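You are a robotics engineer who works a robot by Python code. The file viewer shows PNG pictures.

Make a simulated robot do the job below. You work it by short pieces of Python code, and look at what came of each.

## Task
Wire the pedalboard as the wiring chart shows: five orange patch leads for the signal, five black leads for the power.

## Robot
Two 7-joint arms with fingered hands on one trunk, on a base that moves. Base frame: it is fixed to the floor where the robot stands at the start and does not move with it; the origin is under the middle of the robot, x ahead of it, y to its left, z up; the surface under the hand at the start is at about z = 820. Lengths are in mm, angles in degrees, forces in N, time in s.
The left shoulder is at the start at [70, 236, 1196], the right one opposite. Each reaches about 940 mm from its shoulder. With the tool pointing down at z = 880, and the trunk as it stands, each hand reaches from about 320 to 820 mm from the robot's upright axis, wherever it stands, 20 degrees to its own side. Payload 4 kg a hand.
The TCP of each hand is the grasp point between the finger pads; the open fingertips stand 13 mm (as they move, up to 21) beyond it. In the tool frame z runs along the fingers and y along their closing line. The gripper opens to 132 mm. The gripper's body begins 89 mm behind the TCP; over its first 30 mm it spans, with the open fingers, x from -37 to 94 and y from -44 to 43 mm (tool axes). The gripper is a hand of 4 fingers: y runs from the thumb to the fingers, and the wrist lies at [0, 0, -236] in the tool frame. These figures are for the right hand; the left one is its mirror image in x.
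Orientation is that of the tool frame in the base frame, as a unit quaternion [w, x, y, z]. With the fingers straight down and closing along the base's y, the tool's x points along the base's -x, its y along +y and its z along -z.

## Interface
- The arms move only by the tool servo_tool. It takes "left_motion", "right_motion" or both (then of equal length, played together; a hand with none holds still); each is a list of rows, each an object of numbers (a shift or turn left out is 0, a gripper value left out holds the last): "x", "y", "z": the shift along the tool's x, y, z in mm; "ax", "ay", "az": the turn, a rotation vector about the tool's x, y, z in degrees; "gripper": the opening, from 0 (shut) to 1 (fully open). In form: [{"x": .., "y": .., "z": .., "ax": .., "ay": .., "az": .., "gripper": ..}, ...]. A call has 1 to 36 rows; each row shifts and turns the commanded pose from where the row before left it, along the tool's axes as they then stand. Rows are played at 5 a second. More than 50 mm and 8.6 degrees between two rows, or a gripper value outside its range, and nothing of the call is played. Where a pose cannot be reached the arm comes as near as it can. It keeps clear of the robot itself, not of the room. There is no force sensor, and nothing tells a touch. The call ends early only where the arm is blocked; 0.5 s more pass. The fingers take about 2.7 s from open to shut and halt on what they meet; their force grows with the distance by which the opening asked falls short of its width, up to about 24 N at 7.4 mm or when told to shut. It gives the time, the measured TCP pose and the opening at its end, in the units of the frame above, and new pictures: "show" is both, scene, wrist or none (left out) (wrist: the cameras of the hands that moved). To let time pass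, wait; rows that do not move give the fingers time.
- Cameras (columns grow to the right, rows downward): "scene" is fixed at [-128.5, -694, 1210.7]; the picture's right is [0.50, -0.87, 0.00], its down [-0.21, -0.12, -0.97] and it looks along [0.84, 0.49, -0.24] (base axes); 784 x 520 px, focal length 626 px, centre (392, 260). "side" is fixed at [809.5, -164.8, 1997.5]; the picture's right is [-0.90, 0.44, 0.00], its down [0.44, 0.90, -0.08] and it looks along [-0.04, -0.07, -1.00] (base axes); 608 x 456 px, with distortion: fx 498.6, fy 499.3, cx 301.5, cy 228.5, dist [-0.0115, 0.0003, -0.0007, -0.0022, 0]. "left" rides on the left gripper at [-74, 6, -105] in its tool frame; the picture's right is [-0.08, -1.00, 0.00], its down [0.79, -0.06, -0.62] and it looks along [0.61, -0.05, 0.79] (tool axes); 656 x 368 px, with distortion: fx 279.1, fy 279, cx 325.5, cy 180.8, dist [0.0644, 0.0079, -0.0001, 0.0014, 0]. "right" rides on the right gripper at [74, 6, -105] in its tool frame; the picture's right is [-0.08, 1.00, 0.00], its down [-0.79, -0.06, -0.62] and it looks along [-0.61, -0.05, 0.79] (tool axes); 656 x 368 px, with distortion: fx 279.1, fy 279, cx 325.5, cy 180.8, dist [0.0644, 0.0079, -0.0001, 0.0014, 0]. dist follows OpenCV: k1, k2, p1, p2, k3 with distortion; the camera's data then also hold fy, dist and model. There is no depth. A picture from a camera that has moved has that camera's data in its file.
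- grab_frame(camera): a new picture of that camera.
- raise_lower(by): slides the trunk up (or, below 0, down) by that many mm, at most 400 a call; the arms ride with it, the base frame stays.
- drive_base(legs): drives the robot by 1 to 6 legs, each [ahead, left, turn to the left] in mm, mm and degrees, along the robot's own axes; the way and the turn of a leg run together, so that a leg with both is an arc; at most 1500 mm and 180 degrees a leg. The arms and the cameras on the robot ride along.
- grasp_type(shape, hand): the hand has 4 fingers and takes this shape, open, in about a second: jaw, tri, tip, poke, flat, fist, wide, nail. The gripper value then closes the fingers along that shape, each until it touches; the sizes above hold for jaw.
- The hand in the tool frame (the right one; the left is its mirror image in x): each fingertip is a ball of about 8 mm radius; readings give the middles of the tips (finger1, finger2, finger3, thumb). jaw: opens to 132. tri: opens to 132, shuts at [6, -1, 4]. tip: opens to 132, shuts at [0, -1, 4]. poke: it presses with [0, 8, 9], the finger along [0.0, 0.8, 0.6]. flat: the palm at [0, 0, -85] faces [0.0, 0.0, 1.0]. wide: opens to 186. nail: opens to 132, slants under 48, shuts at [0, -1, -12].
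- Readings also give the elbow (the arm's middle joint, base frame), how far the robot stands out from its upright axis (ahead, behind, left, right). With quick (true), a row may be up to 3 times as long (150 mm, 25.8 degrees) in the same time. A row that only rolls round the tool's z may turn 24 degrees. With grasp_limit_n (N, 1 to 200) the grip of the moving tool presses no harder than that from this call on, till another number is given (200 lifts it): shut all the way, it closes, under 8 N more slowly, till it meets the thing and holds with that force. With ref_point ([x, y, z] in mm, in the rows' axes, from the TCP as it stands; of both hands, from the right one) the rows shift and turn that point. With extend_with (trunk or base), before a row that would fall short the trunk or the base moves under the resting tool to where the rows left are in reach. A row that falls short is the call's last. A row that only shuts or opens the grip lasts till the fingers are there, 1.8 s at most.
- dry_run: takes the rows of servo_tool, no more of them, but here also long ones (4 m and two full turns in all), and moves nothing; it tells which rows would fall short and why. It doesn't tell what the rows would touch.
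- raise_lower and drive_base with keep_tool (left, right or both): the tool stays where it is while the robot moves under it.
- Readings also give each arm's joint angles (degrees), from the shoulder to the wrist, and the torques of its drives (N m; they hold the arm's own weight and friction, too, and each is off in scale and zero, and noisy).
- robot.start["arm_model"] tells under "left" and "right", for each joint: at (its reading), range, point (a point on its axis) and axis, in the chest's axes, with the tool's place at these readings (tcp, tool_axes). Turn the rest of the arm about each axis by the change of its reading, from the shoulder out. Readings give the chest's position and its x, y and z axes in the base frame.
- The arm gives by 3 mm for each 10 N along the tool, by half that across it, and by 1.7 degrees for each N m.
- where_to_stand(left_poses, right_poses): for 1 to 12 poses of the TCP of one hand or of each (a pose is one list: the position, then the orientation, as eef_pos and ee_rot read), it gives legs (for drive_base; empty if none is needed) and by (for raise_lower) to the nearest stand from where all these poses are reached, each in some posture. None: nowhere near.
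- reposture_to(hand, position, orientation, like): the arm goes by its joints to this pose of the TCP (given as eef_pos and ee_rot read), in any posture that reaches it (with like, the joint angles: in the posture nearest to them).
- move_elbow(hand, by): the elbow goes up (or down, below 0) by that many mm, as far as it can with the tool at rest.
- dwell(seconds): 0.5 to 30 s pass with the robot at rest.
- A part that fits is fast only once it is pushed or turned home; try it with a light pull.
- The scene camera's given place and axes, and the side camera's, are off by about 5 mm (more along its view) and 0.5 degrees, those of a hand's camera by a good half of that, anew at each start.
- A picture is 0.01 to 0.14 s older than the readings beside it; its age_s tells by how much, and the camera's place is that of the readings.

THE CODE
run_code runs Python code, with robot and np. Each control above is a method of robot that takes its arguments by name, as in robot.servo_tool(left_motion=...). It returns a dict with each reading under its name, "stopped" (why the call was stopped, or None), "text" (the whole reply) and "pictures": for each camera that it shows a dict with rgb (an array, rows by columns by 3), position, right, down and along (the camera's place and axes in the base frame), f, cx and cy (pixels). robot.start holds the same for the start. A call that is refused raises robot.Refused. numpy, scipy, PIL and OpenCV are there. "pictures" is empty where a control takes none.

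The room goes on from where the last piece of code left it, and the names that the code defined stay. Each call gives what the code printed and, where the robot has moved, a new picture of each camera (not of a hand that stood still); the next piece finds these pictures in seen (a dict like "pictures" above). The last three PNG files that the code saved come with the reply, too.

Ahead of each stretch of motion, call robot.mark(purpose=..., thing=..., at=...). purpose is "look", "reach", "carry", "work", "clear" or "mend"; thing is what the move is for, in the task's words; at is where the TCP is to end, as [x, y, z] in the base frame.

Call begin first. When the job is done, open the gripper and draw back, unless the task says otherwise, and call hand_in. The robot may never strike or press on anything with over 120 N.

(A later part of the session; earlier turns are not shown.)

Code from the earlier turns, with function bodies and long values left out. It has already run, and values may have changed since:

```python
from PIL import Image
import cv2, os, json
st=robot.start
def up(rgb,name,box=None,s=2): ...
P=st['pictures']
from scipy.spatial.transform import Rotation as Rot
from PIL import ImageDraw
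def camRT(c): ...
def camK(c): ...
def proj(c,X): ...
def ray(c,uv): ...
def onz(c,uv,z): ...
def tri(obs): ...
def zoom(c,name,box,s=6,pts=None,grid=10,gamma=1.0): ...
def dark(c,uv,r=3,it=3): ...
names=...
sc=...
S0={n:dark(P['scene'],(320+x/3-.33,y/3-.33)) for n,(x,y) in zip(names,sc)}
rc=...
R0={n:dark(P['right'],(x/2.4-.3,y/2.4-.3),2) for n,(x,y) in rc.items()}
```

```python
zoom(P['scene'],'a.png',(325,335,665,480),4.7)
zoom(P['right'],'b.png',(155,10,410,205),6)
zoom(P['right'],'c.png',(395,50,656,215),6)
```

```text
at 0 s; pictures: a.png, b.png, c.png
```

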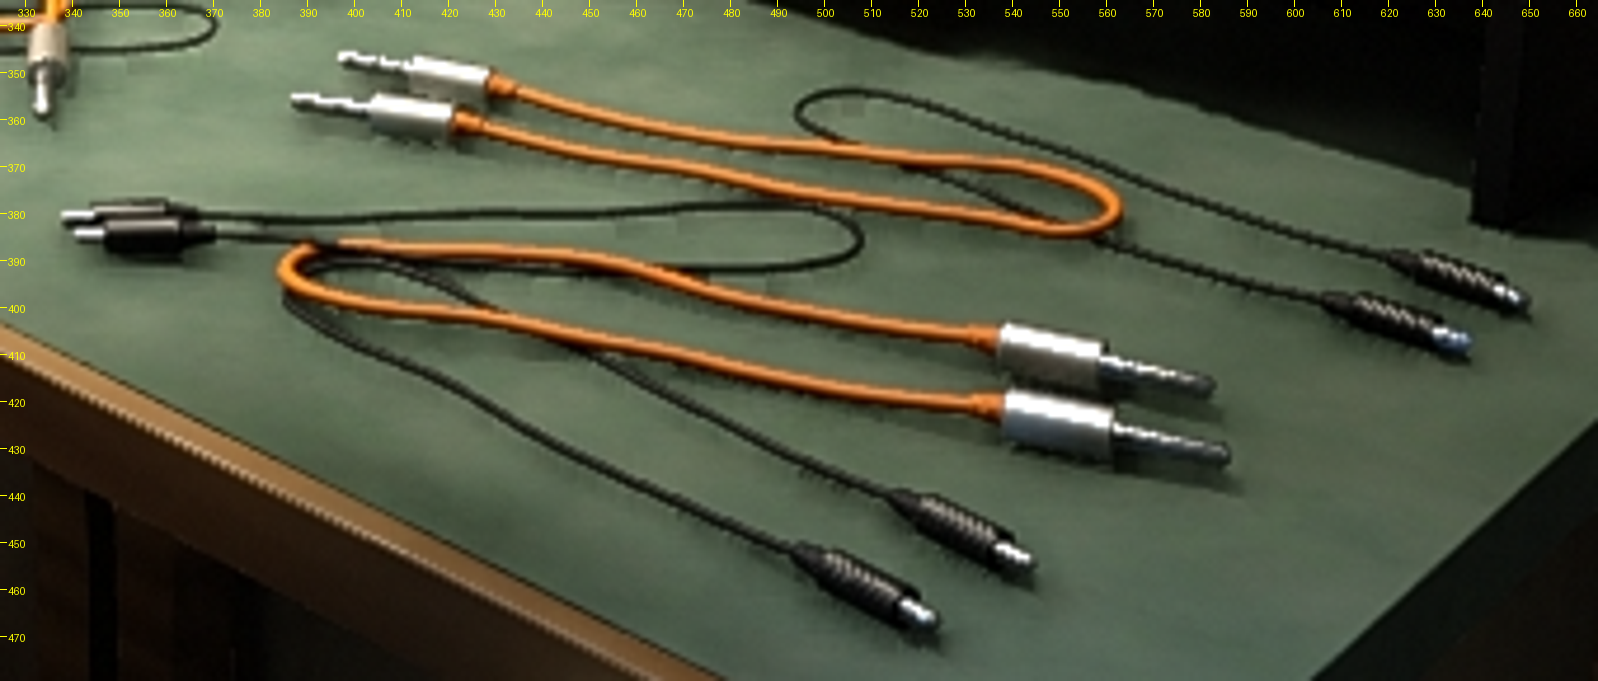

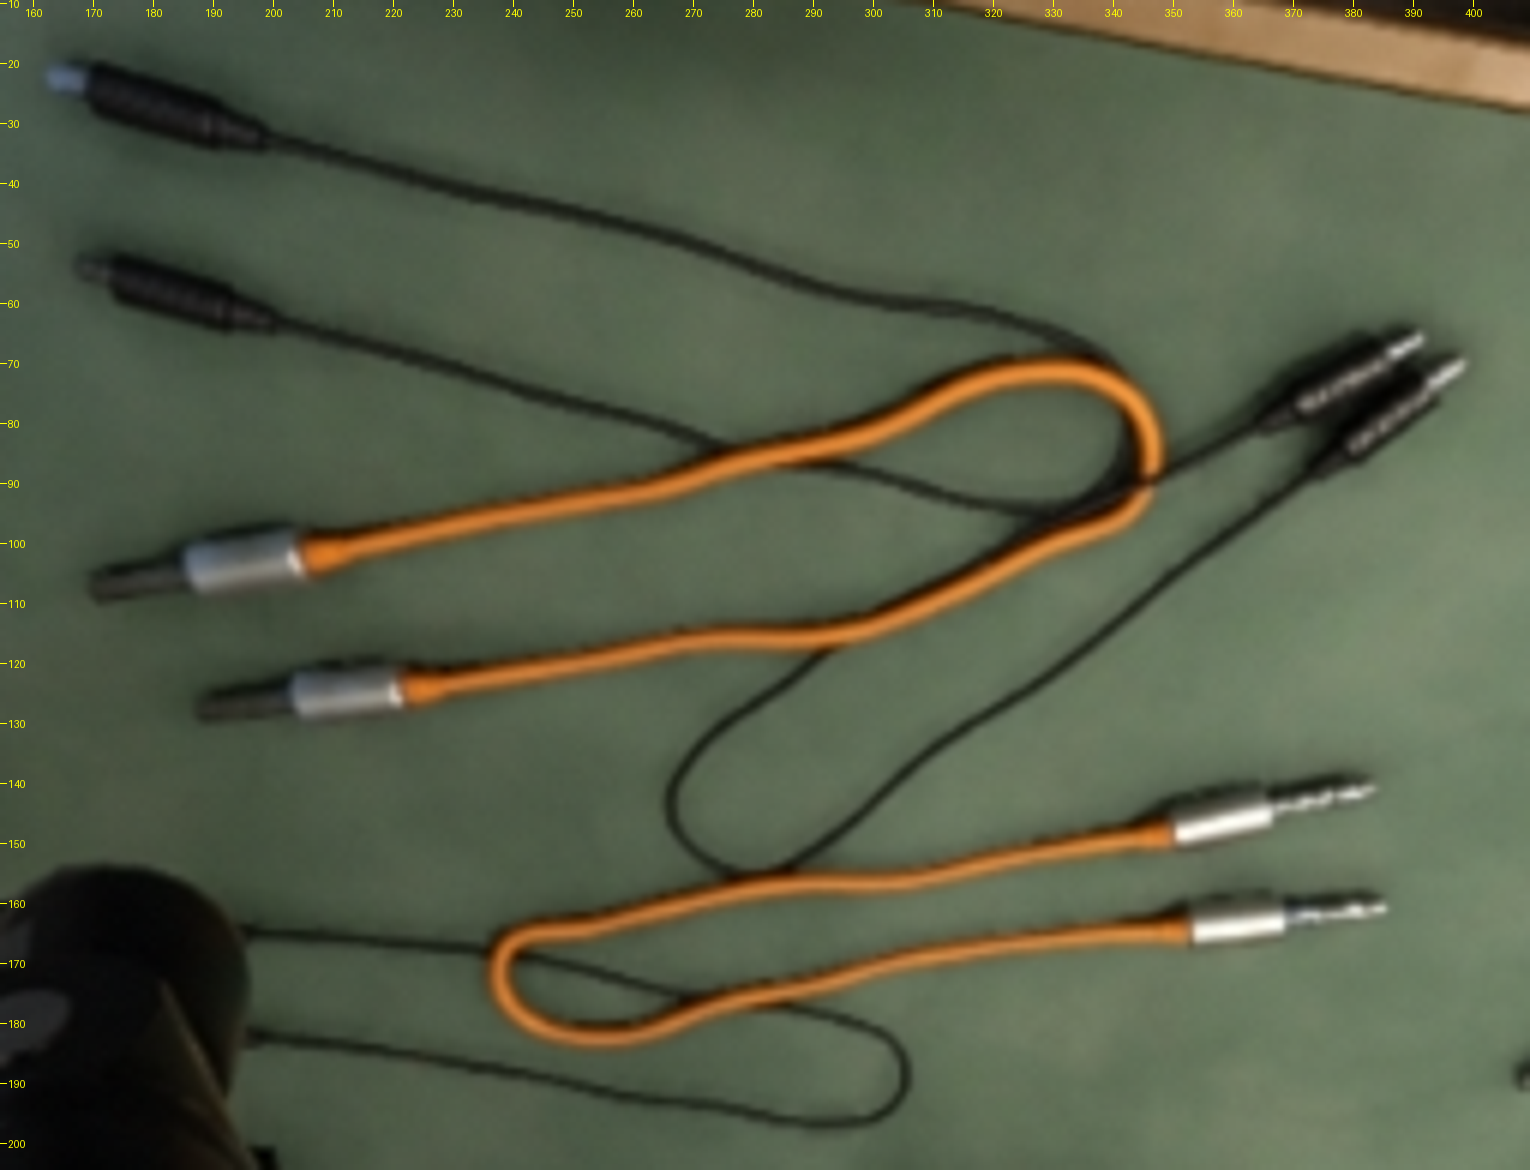

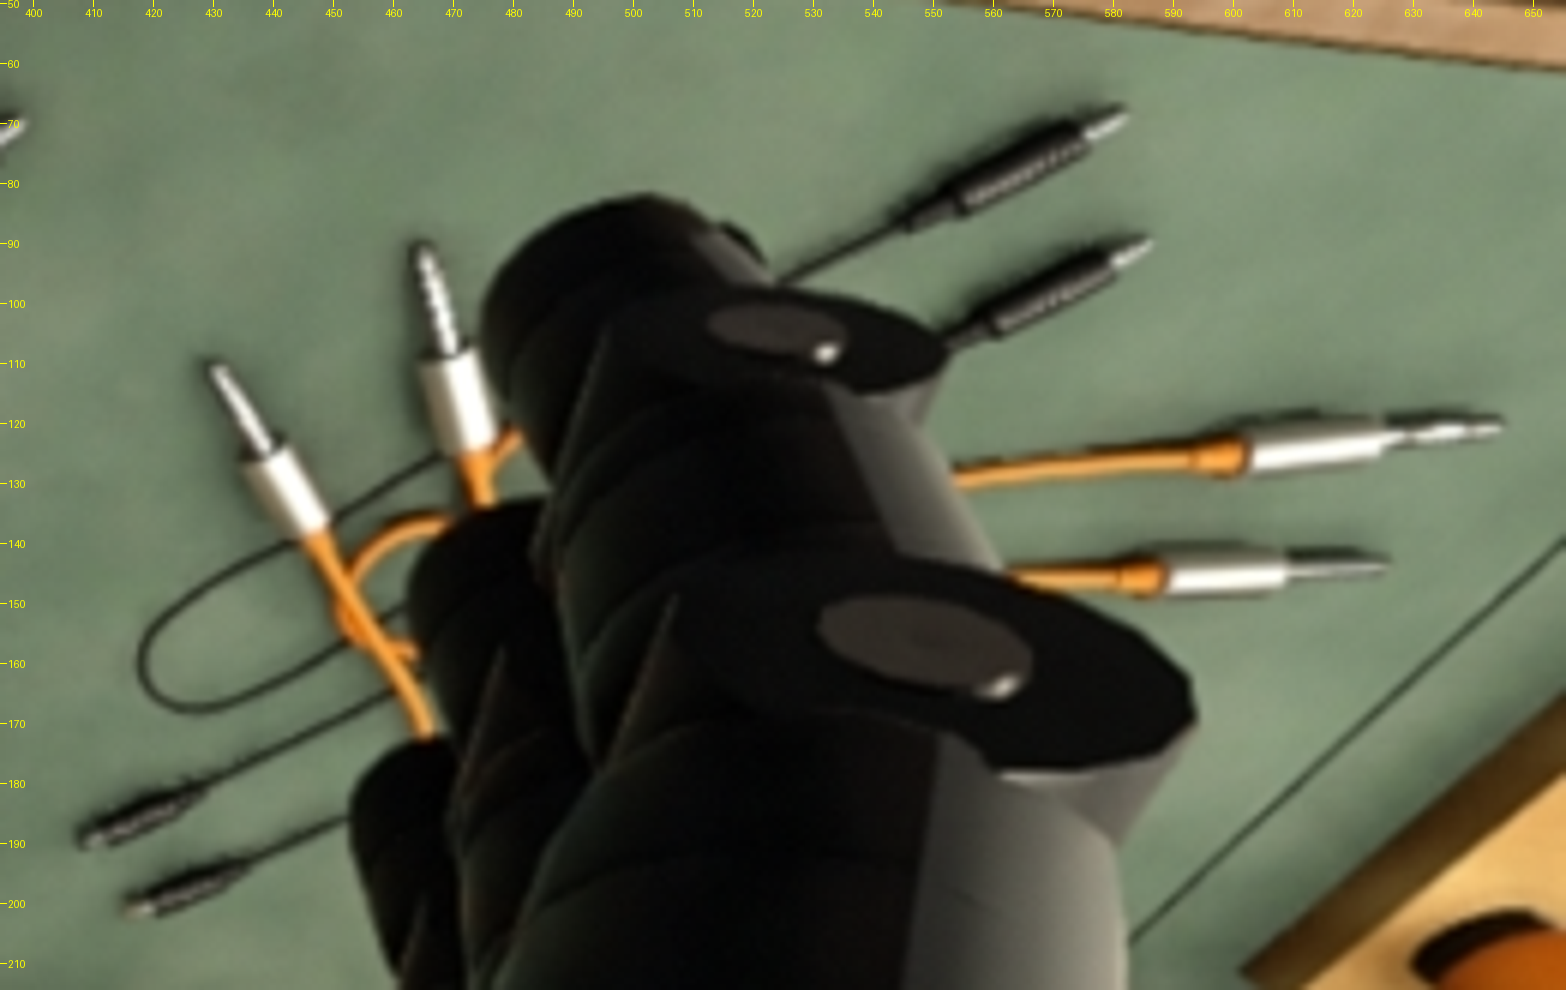

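```python
def px(box,s,X,Y): return np.array([box[0]+X/s-.5,box[1]+Y/s-.5])
sa=lambda X,Y:px((245,65),8,X,Y); sb=lambda X,Y:px((295,225),8,X,Y)
ca=lambda X,Y:px((205,285),8,X,Y); cb=lambda X,Y:px((325,335),4.7,X,Y)
rb=lambda X,Y:px((155,10),6,X,Y); rcx=lambda X,Y:px((395,50),6,X,Y)
# (side, scene, right) for tip and barrel rear
pl={
'O1a':[(sa(702,1281),cb(338,58),rb(1387,907)),(sa(610,1112),cb(490,84),rb(1192,928))],
'O1b':[(sa(823,1210),cb(291,99),rb(1376,789)),(sa(709,1050),cb(452,121),rb(1173,831))],
'O2a':[(sa(497,197),cb(1214,385),rb(195,710)),(sa(588,357),cb(998,340),rb(402,688))],
'O2b':[(sa(579,107),cb(1230,455),rb(90,589)),(sa(680,264),cb(1003,408),rb(303,556))],
'O3a':[(sb(665,68),ca(1031,588),rcx(213,364)),(sb(575,234),None,rcx(315,530))],
'O3b':[(sb(814,171),ca(765,597),rcx(421,243)),(sb(699,319),None,rcx(475,450))],
'O4a':[(sb(357,1234),ca(737,88),None),(sb(423,1049),ca(753,140),None)],
'O4b':[(sb(492,1246),ca(591,105),None),(sb(553,1063),ca(608,163),None)],
'O5a':[(sb(873,1176),ca(191,208),rcx(1388,566)),(sb(799,1000),ca(355,236),rcx(1166,578))],
'O5b':[(sb(1003,1124),ca(59,248),rcx(1503,426)),(sb(914,950),ca(240,283),rcx(1248,455))],
'B1a':[(sa(102,153),cb(1527,298),None),(sa(127,285),cb(1388,257),None)],
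'B1b':[(sa(223,131),cb(1469,346),None),(sa(258,262),cb(1322,299),None)],
'B2a':[(sa(840,91),cb(1032,562),rb(77,265)),(sa(856,226),cb(890,495),rb(277,322))],
'B2b':[(sa(964,74),cb(937,621),rb(46,76)),(sa(982,208),cb(793,548),rb(268,140))],
'B3a':[(sa(1184,1088),cb(61,216),rb(1466,363)),(sa(1060,1019),cb(197,215),rb(1312,473))],
'B3b':[(sa(1184,1045),cb(74,234),rb(1424,336)),(sa(1081,957),cb(215,235),rb(1257,426))],
'B4a':[(sb(82,363),ca(1524,299),rcx(125,912)),(sb(193,446),ca(1343,299),rcx(250,866))],
'B4b':[(sb(148,257),ca(1524,356),rcx(78,843)),(sb(260,337),ca(1338,356),rcx(208,788))],
'B5a':[(sb(1021,712),ca(199,409),rcx(1152,240)),(sb(897,639),ca(398,407),rcx(945,345))],
'B5b':[(sb(1085,600),ca(162,474),rcx(1127,112)),(sb(962,518),ca(367,474),rcx(900,226))],
}
cams=[P['side'],P['scene'],P['right']]
PL={}
for n,v in pl.items():
    out=[]
    for q in v:
        X,e=tri([(c,u) for c,u in zip(cams,q) if u is not None]); out.append(X)
    d=out[0]-out[1]; PL[n]=out
    print(n,out[0].round(1),out[1].round(1),'len %.1f yaw %.1f'%(np.linalg.norm(d),np.degrees(np.arctan2(d[1],d[0]))),[list(x) for x in e])
# cable lengths
paths={'O1':[sa(*p) for p in [(610,1112),(530,975),(450,860),(390,785),(335,700),(270,640),(245,565),(260,510),(315,487),(365,505),(395,565),(490,685),(530,770),(550,835),(709,1050)]],
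'O2':[sa(*p) for p in [(588,357),(660,490),(730,590),(775,700),(850,775),(925,835),(965,885),(1005,895),(1055,865),(1068,805),(1030,735),(950,660),(880,560),(835,510),(680,264)]],
'O3':[sb(*p) for p in [(575,234),(500,355),(440,470),(350,570),(270,740),(225,810),(230,865),(290,902),(355,875),(390,825),(420,740),(470,650),(535,525),(620,410),(699,319)]],
'O4':[sb(*p) for p in [(423,1049),(480,890),(535,765),(560,665),(598,570),(602,450),(640,385),(690,358),(745,375),(762,415),(738,520),(725,630),(685,710),(640,790),(553,1063)]],
'O5':[sb(*p) for p in [(799,1000),(690,765),(665,705),(590,605),(540,520),(490,450),(480,370),(510,325),(560,317),(610,350),(630,405),(735,550),(770,690),(914,950)]],
'B1':[sa(*p) for p in [(127,285),(165,540),(175,660),(200,830),(235,905),(285,925),(345,900),(358,830),(345,735),(325,660),(318,500),(258,262)]]}
for n,p in paths.items():
    X=onz(P['side'],np.array(p),826); print(n,np.linalg.norm(np.diff(X,axis=0),axis=1).sum())
```

```text
O1a [ 698.5 -226.7  830.1] [ 700.8 -283.6  831.4] len 56.9 yaw 92.3 [[np.float64(0.1), np.float64(-0.6)], [np.float64(0.8), np.float64(0.6)], [np.float64(1.4), np.float64(0.4)]]
O1b [ 657.9 -231.2  830.7] [ 666.5 -287.6  831.7] len 57.0 yaw 98.7 [[np.float64(0.0), np.float64(-0.7)], [np.float64(1.1), np.float64(0.4)], [np.float64(1.9), np.float64(0.1)]]
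O2a [ 609.3 -545.   832.7] [ 606.2 -488.6  833.1] len 56.5 yaw -86.8 [[np.float64(0.5), np.float64(-0.2)], [np.float64(1.9), np.float64(-0.3)], [np.float64(1.6), np.float64(-0.1)]]
O2b [ 575.1 -558.   832.6] [ 569.2 -501.5  833.6] len 56.8 yaw -84.0 [[np.float64(0.5), np.float64(-0.0)], [np.float64(2.1), np.float64(-0.5)], [np.float64(1.4), np.float64(-0.3)]]
O3a [ 611.5 -163.4  828.5] [ 659.1 -131.7  831.5] len 57.3 yaw -146.4 [[np.float64(-0.9), np.float64(-0.6)], [np.float64(1.6), np.float64(-0.7)]]
O3b [ 585.8 -117.7  826.2] [638.4 -94.5 830.9] len 57.7 yaw -156.3 [[np.float64(-1.4), np.float64(-0.8)], [np.float64(2.6), np.float64(-1.2)]]
O4a [843.5  97.6 829.5] [802.8  59.2 832.7] len 56.1 yaw 43.4 [[np.float64(-0.6), np.float64(-0.4)], [np.float64(-0.8), np.float64(-0.1)]]
O4b [810.  117.7 830.8] [771.1  79.1 832.5] len 54.8 yaw 44.7 [[np.float64(-0.7), np.float64(-0.4)], [np.float64(-1.0), np.float64(-0.1)]]
O5a [702.3 148.2 826.4] [699.   93.4 829.7] len 55.0 yaw 86.6 [[np.float64(-1.0), np.float64(-1.1)], [np.float64(-0.3), np.float64(1.3)], [np.float64(3.6), np.float64(0.9)]]
O5b [662.3 150.8 827.3] [663.1  95.3 829. ] len 55.6 yaw 90.8 [[np.float64(-1.2), np.float64(-1.1)], [np.float64(-0.4), np.float64(1.2)], [np.float64(4.1), np.float64(0.5)]]
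B1a [ 710.5 -608.6  830.4] [ 721.2 -568.9  829.2] len 41.1 yaw -105.1 [[np.float64(0.3), np.float64(0.4)], [np.float64(0.8), np.float64(-0.1)]]
B1b [ 674.6 -599.1  829. ] [ 682.8 -558.   829.5] len 41.9 yaw -101.2 [[np.float64(0.3), np.float64(0.4)], [np.float64(0.8), np.float64(-0.1)]]
B2a [ 502.4 -528.6  831.5] [ 516.2 -489.3  831.2] len 41.7 yaw -109.4 [[np.float64(0.4), np.float64(0.1)], [np.float64(2.1), np.float64(-0.5)], [np.float64(1.1), np.float64(-0.5)]]
B2b [ 466.8 -517.4  832. ] [ 480.3 -477.5  831.7] len 42.1 yaw -108.7 [[np.float64(0.3), np.float64(0.2)], [np.float64(2.2), np.float64(-0.7)], [np.float64(0.9), np.float64(-1.0)]]
B3a [ 546.  -216.7  830.1] [ 569.1 -251.1  829.1] len 41.4 yaw 123.9 [[np.float64(-0.2), np.float64(-0.8)], [np.float64(1.2), np.float64(0.5)], [np.float64(2.5), np.float64(-0.3)]]
B3b [ 539.4 -227.   829.3] [ 555.9 -265.   831.3] len 41.4 yaw 113.5 [[np.float64(-0.4), np.float64(-0.9)], [np.float64(0.8), np.float64(0.4)], [np.float64(2.4), np.float64(-0.4)]]
B4a [ 803.6 -162.2  827.7] [ 785.5 -125.7  827.5] len 40.7 yaw -63.5 [[np.float64(-0.6), np.float64(-1.0)], [np.float64(0.3), np.float64(0.8)], [np.float64(2.0), np.float64(0.4)]]
B4b [ 772.4 -180.7  827.7] [ 753.2 -144.5  827.4] len 41.0 yaw -62.1 [[np.float64(-0.1), np.float64(-0.7)], [np.float64(0.3), np.float64(0.9)], [np.float64(1.4), np.float64(0.7)]]
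B5a [603.5  48.8 826.6] [626.2  14.1 826.4] len 41.4 yaw 123.1 [[np.float64(-0.9), np.float64(-1.1)], [np.float64(-0.1), np.float64(1.4)], [np.float64(3.8), np.float64(0.6)]]
B5b [572.   28.4 826.9] [593.2  -8.5 826.9] len 42.6 yaw 119.9 [[np.float64(-0.8), np.float64(-1.0)], [np.float64(0.5), np.float64(1.4)], [np.float64(4.4), np.float64(0.0)]]
O1 445.13113147958535
O2 448.5857083381505
O3 445.5170266342277
O4 448.47352684522644
O5 449.7575267492356
B1 425.45479359195014
at 0 s; pictures: none, as the robot has not moved
```

```python
zoom(P['scene'],'a.png',(295,0,460,200),6,gamma=0.5)
zoom(P['left'],'b.png',(40,70,580,368),2.8,gamma=0.5,grid=20)
zoom(P['side'],'c.png',(380,0,608,456),3,grid=20)
th=np.radians(-12.97); nn=np.array([np.cos(th),np.sin(th),0]); uu=np.array([-np.sin(th),np.cos(th),0]); zz=np.array([0,0,1.])
def B(X): X=np.array(X,float); return np.stack([X@nn,X@uu,X@zz],-1)
def W(b): b=np.array(b,float); return b@np.array([nn,uu,zz])
for p in [(381,44),(460,377),(176,87)]: print(p,B(onz(P['side'],p,820)).round(0))
for p in [(444,182),(437,222),(465,280),(515,289),(590,250),(530,137)]: print('base',p,onz(P['side'],p,200).round(0))
for n,v in PL.items(): print(n,B(v[0]).round(0),B(v[1]).round(0))
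```

```text
(381, 44) [[ 512. -468.  820.]]
(460, 377) [[523. 349. 820.]]
(176, 87) [[1023. -475.  820.]]
base (444, 182) [[ 203. -219.  200.]]
base (437, 222) [[ 294. -100.  200.]]
base (465, 280) [[298. 130. 200.]]
base (515, 289) [[151. 238. 200.]]
base (590, 250) [[-161.  235.  200.]]
base (530, 137) [[-160. -229.  200.]]
O1a [732. -64. 830.] [ 747. -119.  831.]
O1b [693. -78. 831.] [ 714. -131.  832.]
O2a [ 716. -394.  833.] [ 700. -340.  833.]
O2b [ 686. -415.  833.] [ 667. -361.  834.]
O3a [633. -22. 829.] [672.  20. 831.]
O3b [597.  17. 826.] [643.  51. 831.]
O4a [800. 284. 829.] [769. 238. 833.]
O4b [763. 296. 831.] [734. 250. 832.]
O5a [651. 302. 826.] [660. 248. 830.]
O5b [612. 296. 827.] [625. 242. 829.]
B1a [ 829. -434.  830.] [ 830. -393.  829.]
B1b [ 792. -432.  829.] [ 791. -391.  829.]
B2a [ 608. -402.  832.] [ 613. -361.  831.]
B2b [ 571. -399.  832.] [ 575. -358.  832.]
B3a [581. -89. 830.] [ 611. -117.  829.]
B3b [ 577. -100.  829.] [ 601. -133.  831.]
B4a [820.  22. 828.] [794.  54. 828.]
B4b [793.  -3. 828.] [766.  28. 827.]
B5a [577. 183. 827.] [607. 154. 826.]
B5b [551. 156. 827.] [580. 125. 827.]
at 0 s; pictures: a.png, b.png, c.png
```

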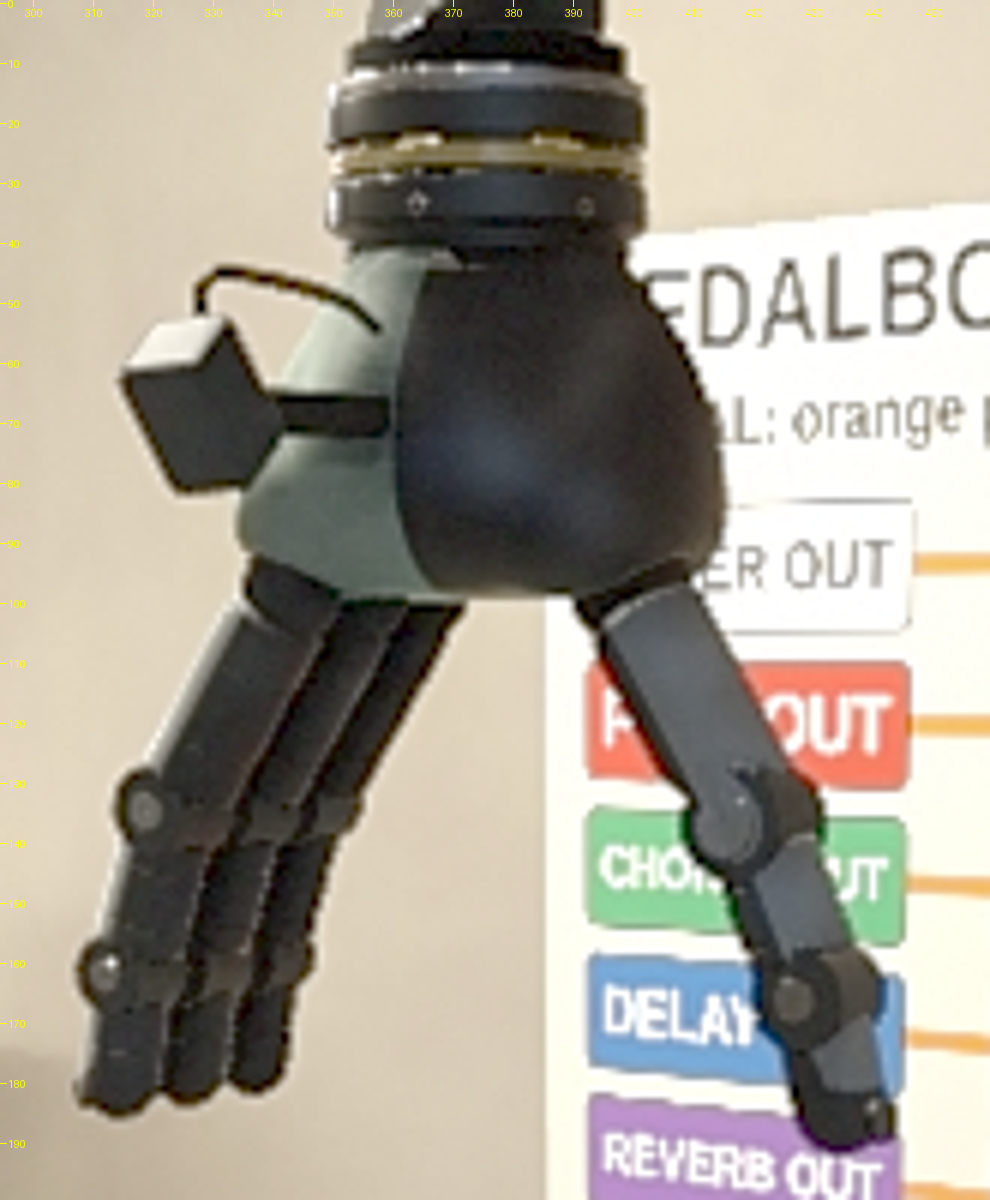

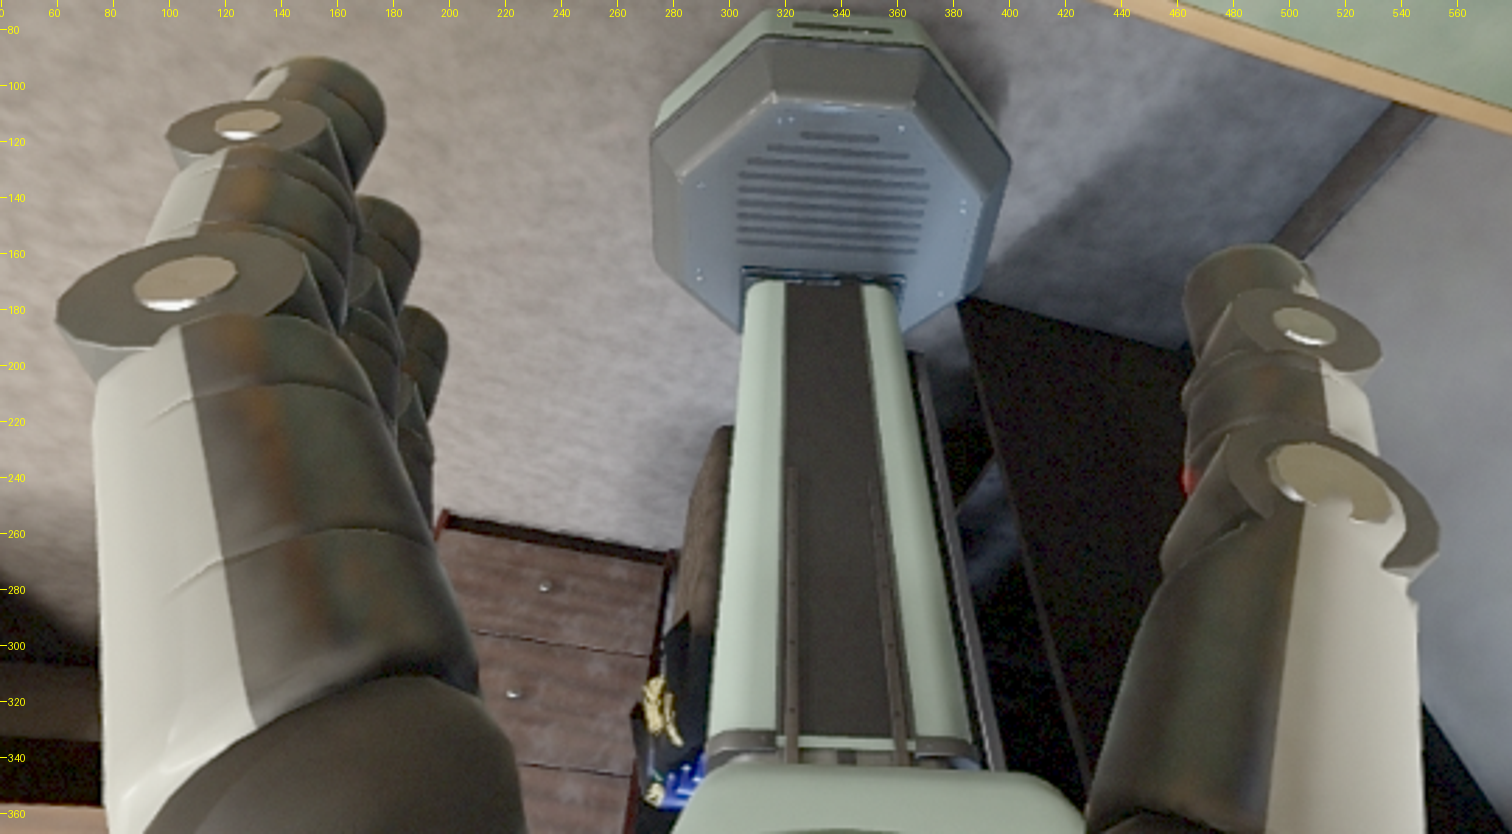

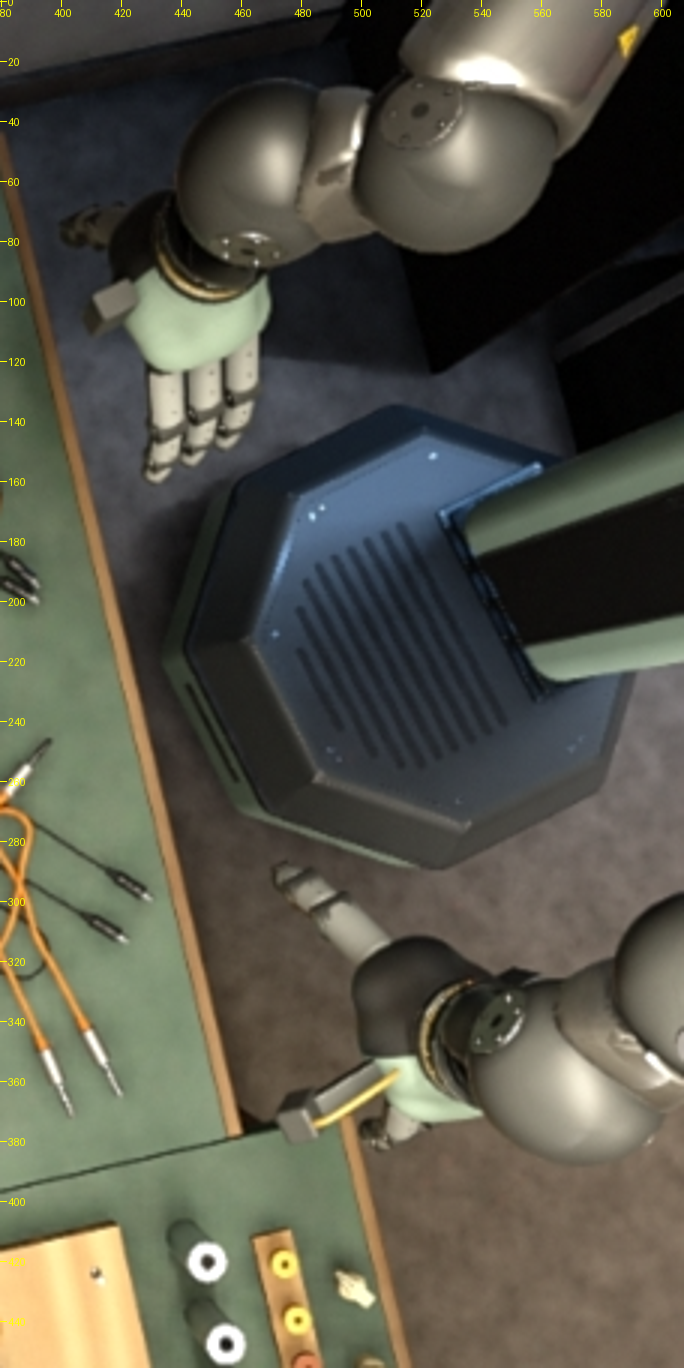

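```python
AM=st['arm_model']
def fk(h,q,full=False):
    m=AM[h]; R=np.eye(3); t=np.zeros(3); pts=[];axs=[]
    for i in range(7):
        a=np.array(m['axis'][i]);a/=np.linalg.norm(a);p=np.array(m['point'][i])
        pts.append(R@p+t);axs.append(R@a)
        Ri=Rot.from_rotvec(a*np.radians(q[i]-m['at'][i])).as_matrix()
        t=R@(p-Ri@p)+t;R=R@Ri
    T=np.array(m['tool_axes']).T;U,S,Vt=np.linalg.svd(T);T=U@Vt
    if full: return R@np.array(m['tcp'])+t,R@T,np.array(pts),np.array(axs)
    return R@np.array(m['tcp'])+t,R@T
def ik(h,p,R,q0,it=60):
    rg=np.array(AM[h]['range']);mid=rg.mean(1);hw=(rg[:,1]-rg[:,0])/2;q=np.array(q0,float)
    for k in range(it):
        P_,R_,pts,axs=fk(h,q,True)
        e=np.r_[(p-P_)/300,Rot.from_matrix(R@R_.T).as_rotvec()]
        J=np.vstack([np.cross(axs,P_-pts).T/300,axs.T])
        Jp=J.T@np.linalg.inv(J@J.T+1e-3*np.eye(6))
        g=-((q-mid)/hw)**5*0.15
        dq=Jp@e+(np.eye(7)-np.linalg.pinv(J)@J)@g
        dq*=min(1,0.3/np.abs(dq).max())
        q=np.clip(q+np.degrees(dq),rg[:,0],rg[:,1])
    P_,R_=fk(h,q)
    return q,np.linalg.norm(p-P_),np.degrees(Rot.from_matrix(R@R_.T).magnitude()),np.min(np.minimum(q-rg[:,0],rg[:,1]-q))
def toolR(h,yaw,tilt,roll=0,pitch=0):
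    # plug frame: f forward (yaw, pitch up), camera at the rear; tilt leans the fingers forward; roll lifts the finger side
    s=1 if h=='right' else -1
    R0=np.array([[-s,0,0],[0,s,0],[0,0,-1.]]).T
    return (Rot.from_euler('z',yaw,degrees=True)*Rot.from_euler('y',-pitch,degrees=True)*Rot.from_euler('x',s*roll,degrees=True)*Rot.from_euler('y',-tilt,degrees=True)).as_matrix()@R0
print(toolR('right',0,35).round(2),toolR('left',0,35).round(2))
SU={'DELAY_IN':231.7,'DELAY_9V':199.7,'DELAY_OUT':167.7,'TUNER_IN':119.7,'TUNER_9V':87.7,'TUNER_OUT':55.7,'CHORUS_IN':7.7,'CHORUS_9V':-24.3,'CHORUS_OUT':-56.3,'FUZZ_IN':-104.3,'FUZZ_9V':-136.3,'FUZZ_OUT':-168.3,'REVERB_IN':-216.3,'REVERB_9V':-248.3,'REVERB_OUT':-280.3,'AMP':-353,'A':120.7,'B':62.7,'C':4.7,'D':-53.3,'E':-111.3,'F':-169.3}
def table(bn,bu,cz,tilt=33):
    for h in ['right','left']:
        print(h)
        c=np.array([bn+5,bu,cz])
        qs=ik(h,np.array([650,-200*(1 if h=='right' else -1),900-cz]),toolR(h,0,tilt),AM[h]['at'] if h=='right' else [-21,145.8,-30,104,69,47,-49],150)[0]
        print(' nominal',qs.round())
        for n in ['AMP','REVERB_IN','F','C','A','DELAY_IN']:
            p=np.array([855,SU[n],926 if len(n)>1 else 869])-c
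            q,e,a,mg=ik(h,p,toolR(h,0,tilt,15 if len(n)>1 else 0),qs); print(' ',n,q.round(),'%.0f %.0f m%.0f'%(e,a,mg))
        for n,v in PL.items():
            if n[-1]=='b': continue
            a_,b_=B(v[0]),B(v[1]);d=a_-b_;yaw=np.degrees(np.arctan2(d[1],d[0]));q=qs
            for f in [.5,1]:
                q,e,a,mg=ik(h,b_+d*.2-c,toolR(h,yaw*f,tilt),q,40)
            print(' ',n,'yaw %.0f'%yaw,q.round(),'%.0f %.0f m%.0f'%(e,a,mg))
table(190,-60,1196)
```

```text
[[-0.82  0.    0.57]
 [ 0.    1.    0.  ]
 [-0.57  0.   -0.82]] [[ 0.82  0.    0.57]
 [ 0.   -1.    0.  ]
 [ 0.57  0.   -0.82]]
right
 nominal [-63. 147.  46. 105. -44. -16.  69.]
  AMP [-52. 133.  28. 103. -22.  -0.  58.] 0 0 m14
  REVERB_IN [-61. 145.  44. 105. -31. -10.  72.] 0 0 m2
  F [-66. 147.  52. 100. -49. -20.  77.] 120 13 m0
  C [-66. 147.  61.  98. -61. -23.  97.] 309 34 m0
  A [-66. 147.  65.  97. -68. -23. 111.] 436 48 m0
  DELAY_IN [-66. 147.  70.  97. -61. -25. 116.] 488 49 m0
  O1a yaw 105 [-66. 147.  40.  91. -17.  34. -27.] 105 11 m0
  O2a yaw -74 [-66. 147.  44. 108. -77.  -7. 158.] 73 15 m0
  O3a yaw -133 [-66. 147.  68.  91. -84.  21. 172.] 336 34 m0
  O4a yaw 56 [-66. 147.  62. 101. -33. -20.  46.] 452 42 m0
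  O5a yaw 100 [-66. 147.  60. 102. -21.   2.   6.] 407 39 m0
  B1a yaw -92 [-66. 147.  39.  71. -74.  10. 146.] 164 24 m0
  B2a yaw -96 [-66. 147.  43. 117. -79.   2. 172.] 43 6 m0
  B3a yaw 137 [-66. 147.  43. 105. -29.  35. -53.] 75 10 m0
  B4a yaw -51 [-66. 147.  61.  94. -81.  -3. 168.] 424 61 m0
  B5a yaw 136 [-66. 147.  57.  99. -24.  27. -30.] 317 35 m0
left
 nominal [-63. 147.  46. 105. -45. -17.  69.]
  AMP [-66. 147.  70.  97. -61. -25. 117.] 491 50 m0
  REVERB_IN [-66. 147.  66.  98. -53. -21. 101.] 330 34 m0
  F [-66. 147.  63.  98. -64. -23. 102.] 359 39 m0
  C [-66. 147.  55. 100. -52. -21.  82.] 169 19 m0
  A [-66. 147.  46. 102. -43. -18.  69.] 45 5 m0
  DELAY_IN [-52. 134.  29. 103. -22.  -1.  58.] 0 0 m13
  O1a yaw 105 [-66. 147.  62.  84. -84.  18. 172.] 358 34 m0
  O2a yaw -74 [-66. 147.  61. 105. -26. -13.  29.] 396 38 m0
  O3a yaw -133 [-66. 147.  41.  95. -29.  42. -55.] 87 11 m0
  O4a yaw 56 [-66. 147.  43. 102. -69. -15. 132.] 71 11 m0
  O5a yaw 100 [-66. 147.  42. 106. -79.   5. 172.] 58 10 m0
  B1a yaw -92 [-66. 147.  58.  82. -19.  13.   6.] 502 43 m0
  B2a yaw -96 [-66. 147.  61. 109. -23.  -6.  12.] 387 39 m0
  B3a yaw 137 [-66. 147.  69. 101. -84.  21. 172.] 299 40 m0
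  B4a yaw -51 [-66. 147.  36. 103. -14.  -1.  18.] 41 4 m0
  B5a yaw 136 [-66. 147.  53. 104. -82.  21. 172.] 103 29 m0
at 0 s; pictures: none, as the robot has not moved
```

```python
def table(bn,bu,cz,tilt=33,q00=[50,40,-40,90,-20,0,-30]):
    h='right'
    c=np.array([bn+5,bu,cz])
    qs=ik(h,np.array([560,-150,900-cz]),toolR(h,0,tilt),q00,200)[0]
    print(' nominal',qs.round(),fk(h,qs,True)[2][3].round())
    for n in ['AMP','REVERB_IN','F','C','A','DELAY_IN']:
        p=np.array([855,SU[n],926 if len(n)>1 else 869])-c
        q,e,a,mg=ik(h,p,toolR(h,0,tilt,15 if len(n)>1 else 0),qs); print(' ',n,q.round(),'%.0f %.0f m%.0f'%(e,a,mg),(fk(h,q,True)[2][3]+c).round())
    for n,v in PL.items():
        if n[-1]=='b': continue
        a_,b_=B(v[0]),B(v[1]);d=a_-b_;yaw=np.degrees(np.arctan2(d[1],d[0]));q=qs
        for f in [.5,1]:
            q,e,a,mg=ik(h,b_+d*.2-c,toolR(h,yaw*f,tilt),q,60)
        print(' ',n,'yaw %.0f'%yaw,q.round(),'%.0f %.0f m%.0f'%(e,a,mg),(fk(h,q,True)[2][3]+c).round())
for cz in [1196,1330,1420]:
    print(cz); table(210,-60,cz)
```

```text
1196
 nominal [ 103.   37. -110.  121.  -69.  -30.   81.] [ 357. -418.   56.]
  AMP [ 85.  64. -86. 105. -55. -13.  40.] 0 0 m29 [ 460. -593. 1183.]
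  REVERB_IN [ 89.  47. -91. 107. -59. -22.  58.] 0 0 m25 [ 540. -528. 1193.]
  F [  92.   29. -103.   99.  -66.  -31.   67.] 0 0 m18 [ 601. -433. 1201.]
  C [  93.   -0. -104.   79.  -70.  -27.   78.] 0 0 m14 [ 628. -263. 1207.]
  A [ 82. -19. -88.  49. -73. -39.  61.] 0 0 m4 [ 596. -151. 1153.]
  DELAY_IN [ 78. -23. -69.  38. -60. -47.  46.] 60 4 m0 [ 585. -132. 1147.]
  O1a yaw 105 [ 83.  35. -97.  88. -58.  20. -49.] 0 0 m26 [ 582. -466. 1157.]
  O2a yaw -74 [ 107.   21. -134.  110.  -81.   -9.  160.] 0 0 m3 [ 605. -397. 1276.]
  O3a yaw -133 [  93.  -23. -147.   36.  -84.   61.  172.] 117 16 m0 [ 595. -143. 1187.]
  O4a yaw 56 [ 69. -17. -79.  55. -55. -29.  -4.] 0 0 m6 [ 587. -166. 1090.]
  O5a yaw 100 [ 77. -14. -92.  64. -55.   2. -24.] 0 0 m9 [ 601. -178. 1122.]
  B1a yaw -92 [  96.   16. -129.   63.  -84.    0.  138.] 4 1 m0 [ 622. -365. 1217.]
  B2a yaw -96 [ 107.   24. -134.  119.  -84.    0.  172.] 0 13 m0 [ 599. -415. 1273.]
  B3a yaw 137 [  87.   34. -104.  105.  -62.   24.  -65.] 0 0 m22 [ 584. -466. 1177.]
  B4a yaw -51 [  65.  -23.  -38.   21.  -84. -101.   94.] 115 14 m0 [ 574. -141. 1086.]
  B5a yaw 136 [  85.   -7. -102.   74.  -58.   25.  -51.] 0 0 m16 [ 620. -222. 1159.]
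1330
 nominal [ 65.  40. -87. 109. -63. -52.  54.] [ 324. -436. -119.]
  AMP [ 58.  60. -74.  97. -42. -20.  25.] 0 0 m42 [ 455. -581. 1234.]
  REVERB_IN [ 60.  45. -76.  99. -47. -34.  36.] 0 0 m37 [ 516. -520. 1206.]
  F [ 58.  29. -79.  88. -54. -51.  35.] 0 0 m30 [ 555. -438. 1170.]
  C [ 58.   3. -76.  68. -55. -59.  35.] 0 0 m26 [ 580. -282. 1152.]
  A [ 55. -16. -71.  45. -37. -63.  14.] 0 0 m7 [ 553. -168. 1153.]
  DELAY_IN [ 56. -23. -63.  37. -25. -55.   8.] 53 3 m0 [ 547. -133. 1172.]
  O1a yaw 105 [ 66.  28. -92.  72. -56.  14. -64.] 0 0 m28 [ 575. -431. 1201.]
  O2a yaw -74 [  83.   22. -125.   93.  -82.  -26.  153.] 0 0 m2 [ 607. -402. 1271.]
  O3a yaw -133 [  47.  -23.  -13.   19.  -48. -112.  127.] 74 6 m0 [ 536. -153. 1140.]
  O4a yaw 56 [ 50. -21. -67.  38. -35. -35. -41.] 0 0 m2 [ 528. -141. 1138.]
  O5a yaw 100 [ 58. -20. -86.  41. -52.  -6. -51.] 0 0 m3 [ 549. -145. 1165.]
  B1a yaw -92 [ 54.  14. -43.  35. -82. -80.  99.] 0 0 m2 [ 573. -359. 1152.]
  B2a yaw -96 [  83.   24. -127.  101.  -84.  -17.  172.] 6 7 m0 [ 602. -416. 1271.]
  B3a yaw 137 [  70.   29. -102.   89.  -61.   16.  -79.] 0 0 m23 [ 577. -438. 1215.]
  B4a yaw -51 [ 46. -23. -63.  35. -11. -88.  30.] 9 1 m0 [ 514. -133. 1128.]
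  B5a yaw 136 [  67.  -13. -102.   52.  -60.   18.  -70.] 0 0 m10 [ 584. -186. 1197.]
1420
 nominal [ 25.  35. -53. 100. -31. -63.  -2.] [ 208. -414. -262.]
  AMP [ 27.  46. -37.  85. -43. -28.  -1.] 0 0 m41 [ 420. -531. 1205.]
  REVERB_IN [ 28.  32. -40.  88. -41. -44.  -0.] 0 0 m43 [ 446. -463. 1163.]
  F [ 34.  23. -58.  78. -25. -56.  -8.] 0 0 m46 [ 482. -408. 1159.]
  C [ 42.   1. -69.  59. -18. -60.  -6.] 0 0 m24 [ 522. -270. 1170.]
  A [ 46. -23. -67.  24.  -5. -51. -16.] 31 2 m0 [ 513. -132. 1217.]
  DELAY_IN [ 126.  -14.   22.   25.  -84.   51. -169.] 1192 158 m0 [ 540. -223. 1643.]
  O1a yaw 105 [ 57.  20. -89.  52. -55.  15. -78.] 0 0 m29 [ 565. -381. 1238.]
  O2a yaw -74 [ 15.  27. -45.  88.  -2. -94.  26.] 0 0 m21 [ 386. -433. 1118.]
  O3a yaw -133 [  41.  -23.  -32.   19.   -1. -100.   86.] 74 5 m0 [ 506. -144. 1201.]
  O4a yaw 56 [ 51. -23. -92.   2. -28.  -5. -31.] 211 12 m0 [ 519. -130. 1226.]
  O5a yaw 100 [  37.  -23.  -27.   18.  -33.  -42. -124.] 114 7 m0 [ 494. -146. 1188.]
  B1a yaw -92 [ 38.  12. -37.  43.  -6. -84.  30.] 0 0 m31 [ 512. -350. 1165.]
  B2a yaw -96 [   6.   28.  -41.   95.    9. -104.   35.] 0 0 m11 [ 339. -441. 1109.]
  B3a yaw 137 [  59.   23. -100.   72.  -60.   13.  -91.] 0 0 m24 [ 563. -403. 1246.]
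  B4a yaw -51 [ 48. -23. -65.   2.  -0. -65.  24.] 195 12 m0 [ 519. -133. 1224.]
  B5a yaw 136 [  61.  -23. -125.   30.  -44.   35.  -68.] 12 1 m0 [ 542. -135. 1254.]
at 0 s; pictures: none, as the robot has not moved
```

```python
def cover(cz,bn=200,bu=-60,tilt=33):
    h='right';c=np.array([bn+5,bu,cz])
    qs=ik(h,np.array([520,-150,900-cz]),toolR(h,0,tilt),[40,35,-55,95,-35,-55,0],200)[0]
    print(cz,qs.round())
    for n_ in [590,700,800]:
        for u_ in [-400,-250,-100,50,160]:
            p=np.array([n_,u_,828])-c;res=[]
            q0=ik(h,p,toolR(h,0,tilt),qs,40)[0]
            for sg in [-1,1]:
                q=q0;last=None
                for yaw in range(0,200,20):
                    q,e,a,mg=ik(h,p,toolR(h,sg*yaw,tilt),q,15)
                    if e<3 and a<2 and mg>4: last=sg*yaw
                    elif yaw>0: break
                res.append(last)
            print((n_,u_),res,end=' | ')
        print()
    for n in ['AMP','F','C','B','TUNER_9V']:
        p=np.array([860,SU[n],926 if len(n)>1 else 869])-c
        q,e,a,mg=ik(h,p,toolR(h,0,tilt,15 if len(n)>1 else 0),qs); print(' ',n,q.round(),'%.0f %.0f m%.0f'%(e,a,mg))
cover(1350);cover(1400)
```

```text
1350 [  6.  23. -24. 116. -43. -79. -16.]
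(590, -400) [-80, 180] | (590, -250) [-60, 180] | (590, -100) [-40, 180] | (590, 50) [-40, 160] | (590, 160) [0, 140] | 
(700, -400) [-100, 140] | (700, -250) [-80, 160] | (700, -100) [-60, 160] | (700, 50) [-40, 140] | (700, 160) [0, 100] | 
(800, -400) [-140, 100] | (800, -250) [-120, 120] | (800, -100) [-80, 120] | (800, 50) [-20, 100] | (800, 160) [None, 80] | 
  AMP [ 23.  32.  -7.  87. -65. -43.  -8.] 0 0 m19
  F [ 31.  20. -42.  85. -35. -66. -14.] 0 0 m43
  C [ 43.   1. -60.  67. -27. -69.  -5.] 0 0 m24
  B [ 47.  -7. -64.  56. -24. -67.  -4.] 0 0 m16
  TUNER_9V [ 45.  -3. -55.  68. -32. -62.   4.] 0 0 m20
1400 [ 26.  40. -57. 109. -39. -66.  11.]
(590, -400) [-100, 180] | (590, -250) [-80, 180] | (590, -100) [-60, 180] | (590, 50) [-60, 160] | (590, 160) [0, 120] | 
(700, -400) [-180, 120] | (700, -250) [-120, 140] | (700, -100) [-120, 140] | (700, 50) [-40, 120] | (700, 160) [0, 100] | 
(800, -400) [-120, 100] | (800, -250) [-100, 100] | (800, -100) [-60, 100] | (800, 50) [-20, 100] | (800, 160) [None, 60] | 
  AMP [ 35.  49. -46.  85. -43. -25.   5.] 0 0 m41
  F [ 39.  24. -61.  78. -32. -55.  -1.] 0 0 m47
  C [ 46.   0. -70.  58. -26. -60.   2.] 0 0 m23
  B [ 48. -10. -71.  45. -21. -58.  -2.] 0 0 m13
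  TUNER_9V [ 48.  -3. -66.  61. -29. -53.  11.] 0 0 m20
at 0 s; pictures: none, as the robot has not moved
```

```python
LAST={}
def keep(r):
    LAST.update({k:v for k,v in r.items() if k!='pictures'}); 
    if r['stopped']: print('STOPPED',r['stopped'])
    return r
keep(st)
tgt=W([770,15,960])
robot.mark(purpose='reach',thing='black power leads',at=[float(x) for x in tgt])
r=keep(robot.raise_lower(by=200))
r=keep(robot.drive_base(legs=[[192,-82,-13]]))
r=keep(robot.grasp_type(shape='tip',hand='left'))
r=keep(robot.grasp_type(shape='tip',hand='right'))
print(r['text'])
```

```text
clock: 7.2
left_eef_pos: [736.4, -144.6, 1321.9]
left_ee_rot: [-0.001, 0.11, 0.994, 0.001]
left_gripper_width: 131.9
left_shape: tip
left_fingertips: [[-22.8, 101.8, -10.8], [0.1, 73.8, 5.1], [22.7, 103.3, -12.3], [0.7, -75.5, 4.2]]
left_joint angles: [132.4, 12.8, -114.8, 82.0, -83.8, 42.4, -117.7]
left_joint torques: [20.21, 0.97, 8.07, -3.49, 0.06, -0.49, -0.17]
left_elbow: [568.7, 103.6, 1617.8]
right_eef_pos: [588.9, -519.2, 1329.3]
right_ee_rot: [-0.001, 0.11, 0.994, 0.001]
right_gripper_width: 131.9
right_shape: tip
right_fingertips: [[23.0, 100.9, -11.6], [-0.2, 74.6, 4.3], [-22.8, 101.5, -10.8], [0.2, -76.4, 4.0]]
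right_joint angles: [-20.9, 145.9, 30.4, 104.3, -69.7, 47.5, 49.4]
right_joint torques: [19.05, 5.71, 5.01, -4.7, 0.03, 0.08, 0.12]
right_elbow: [280.4, -554.5, 1661.9]
trunk travel left (down, up): [-875.0, 65.0]
robot x, y, heading: [177.0, -105.1, -12.7]
stands out: [654.0, 288.0, 362.0, 502.0]
chest position: [182.3, -105.4, 1394.9]
chest axes: [[0.9761, -0.2173, -0.0034], [0.2173, 0.9761, 0.0008], [0.0031, -0.0016, 1.0]]
at 7 s; pictures: scene, right, left, side
```

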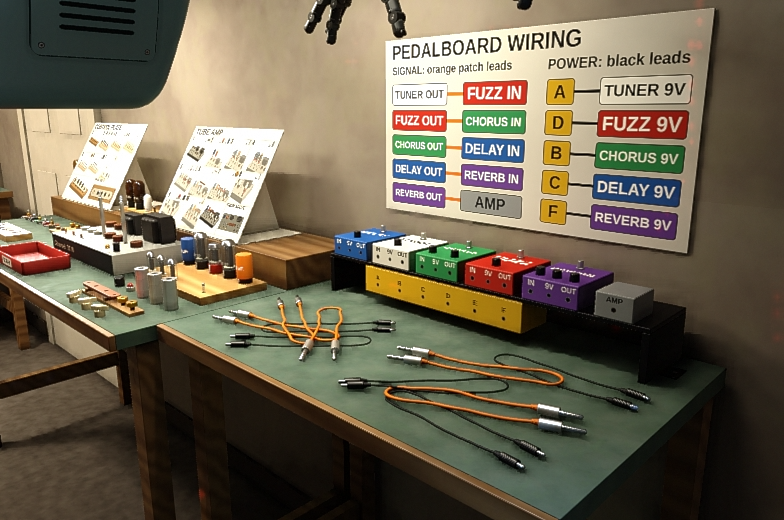

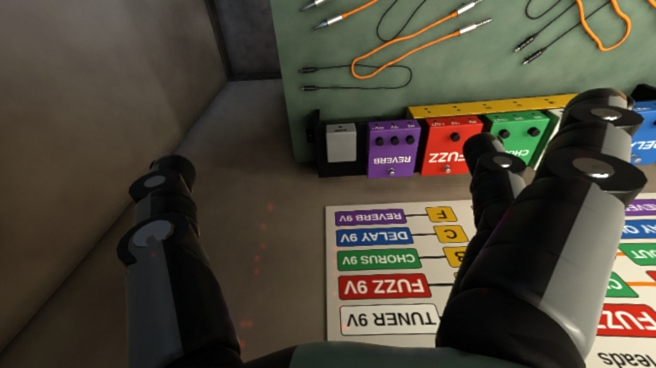

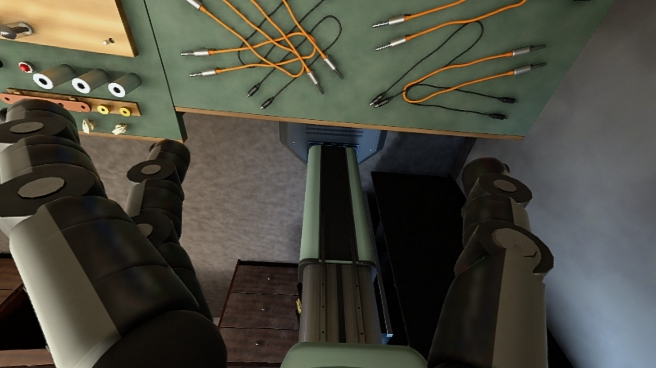

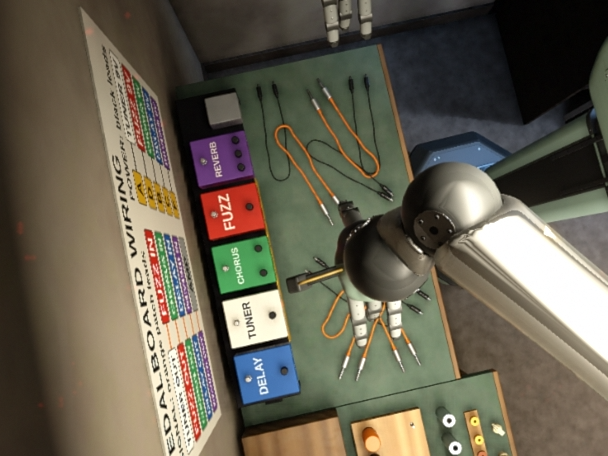

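```python
def pose(h,r=None):
    r=r or LAST
    q=r[h+'_ee_rot']; return np.array(r[h+'_eef_pos'],float),Rot.from_quat([q[1],q[2],q[3],q[0]]).as_matrix()
P1=dict(seen); RD1=dict(LAST)
for h in ['right','left']:
    for rd,pp in [(st,P),(RD1,P1)]:
        p,R=pose(h,rd); Rc,t=camRT(pp[h]); print(h,(R.T@(t-p)).round(2),(Rc@R).round(4).tolist())
print(type(LAST['left_ee_rot']),LAST['left_ee_rot'],LAST['left_eef_pos'])
g=robot.grab_frame(camera='right'); print(g.keys()); print(g['text']); print({k:v for k,v in g['pictures']['right'].items() if k!='rgb'}); print({k:v for k,v in P1['right'].items() if k!='rgb'})
zoom(P1['right'],'a.png',(280,0,656,200),4.2,gamma=.6)
zoom(P1['left'],'b.png',(160,0,560,140),4,gamma=.8)
```

```text
right [  74.     4.4 -107.3] [[-0.0789, 0.9969, -0.0007], [-0.785, -0.0625, -0.6163], [-0.6144, -0.048, 0.7875]]
right [  75.14    5.64 -105.62] [[-0.0761, 0.9971, -0.0006], [-0.7842, -0.0602, -0.6175], [-0.6158, -0.0465, 0.7865]]
left [ -74.7    6.5 -103.3] [[-0.0768, -0.997, 0.0012], [0.7839, -0.0611, -0.6179], [0.6161, -0.0465, 0.7863]]
left [ -73.47    7.88 -103.45] [[-0.0783, -0.9969, 0.0008], [0.7855, -0.0622, -0.6158], [0.6139, -0.0476, 0.7879]]
<class 'list'> [-0.001, 0.11, 0.994, 0.001] [736.4, -144.6, 1321.9]
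dict_keys(['stopped', 'text', 'taken', 'pictures'])
taken
{'position': array([ 517. , -497.5, 1435.1]), 'right': array([0.2923, 0.9563, 0.0022]), 'down': array([ 0.7531, -0.2316,  0.6157]), 'along': array([ 0.5893, -0.1783, -0.788 ]), 'f': 279.1, 'cx': 325.5, 'cy': 180.8, 'fy': 279.0, 'dist': array([ 0.0644,  0.0079, -0.0001,  0.0014,  0.    ]), 'model': 'radial', 'age_s': 0.044}
{'position': array([ 517. , -497.5, 1435.1]), 'right': array([0.2923, 0.9563, 0.0022]), 'down': array([ 0.7531, -0.2316,  0.6157]), 'along': array([ 0.5893, -0.1783, -0.788 ]), 'f': 279.1, 'cx': 325.5, 'cy': 180.8, 'fy': 279.0, 'dist': array([ 0.0644,  0.0079, -0.0001,  0.0014,  0.    ]), 'model': 'radial', 'age_s': 0.044}
at 7 s; pictures: a.png, b.png
```

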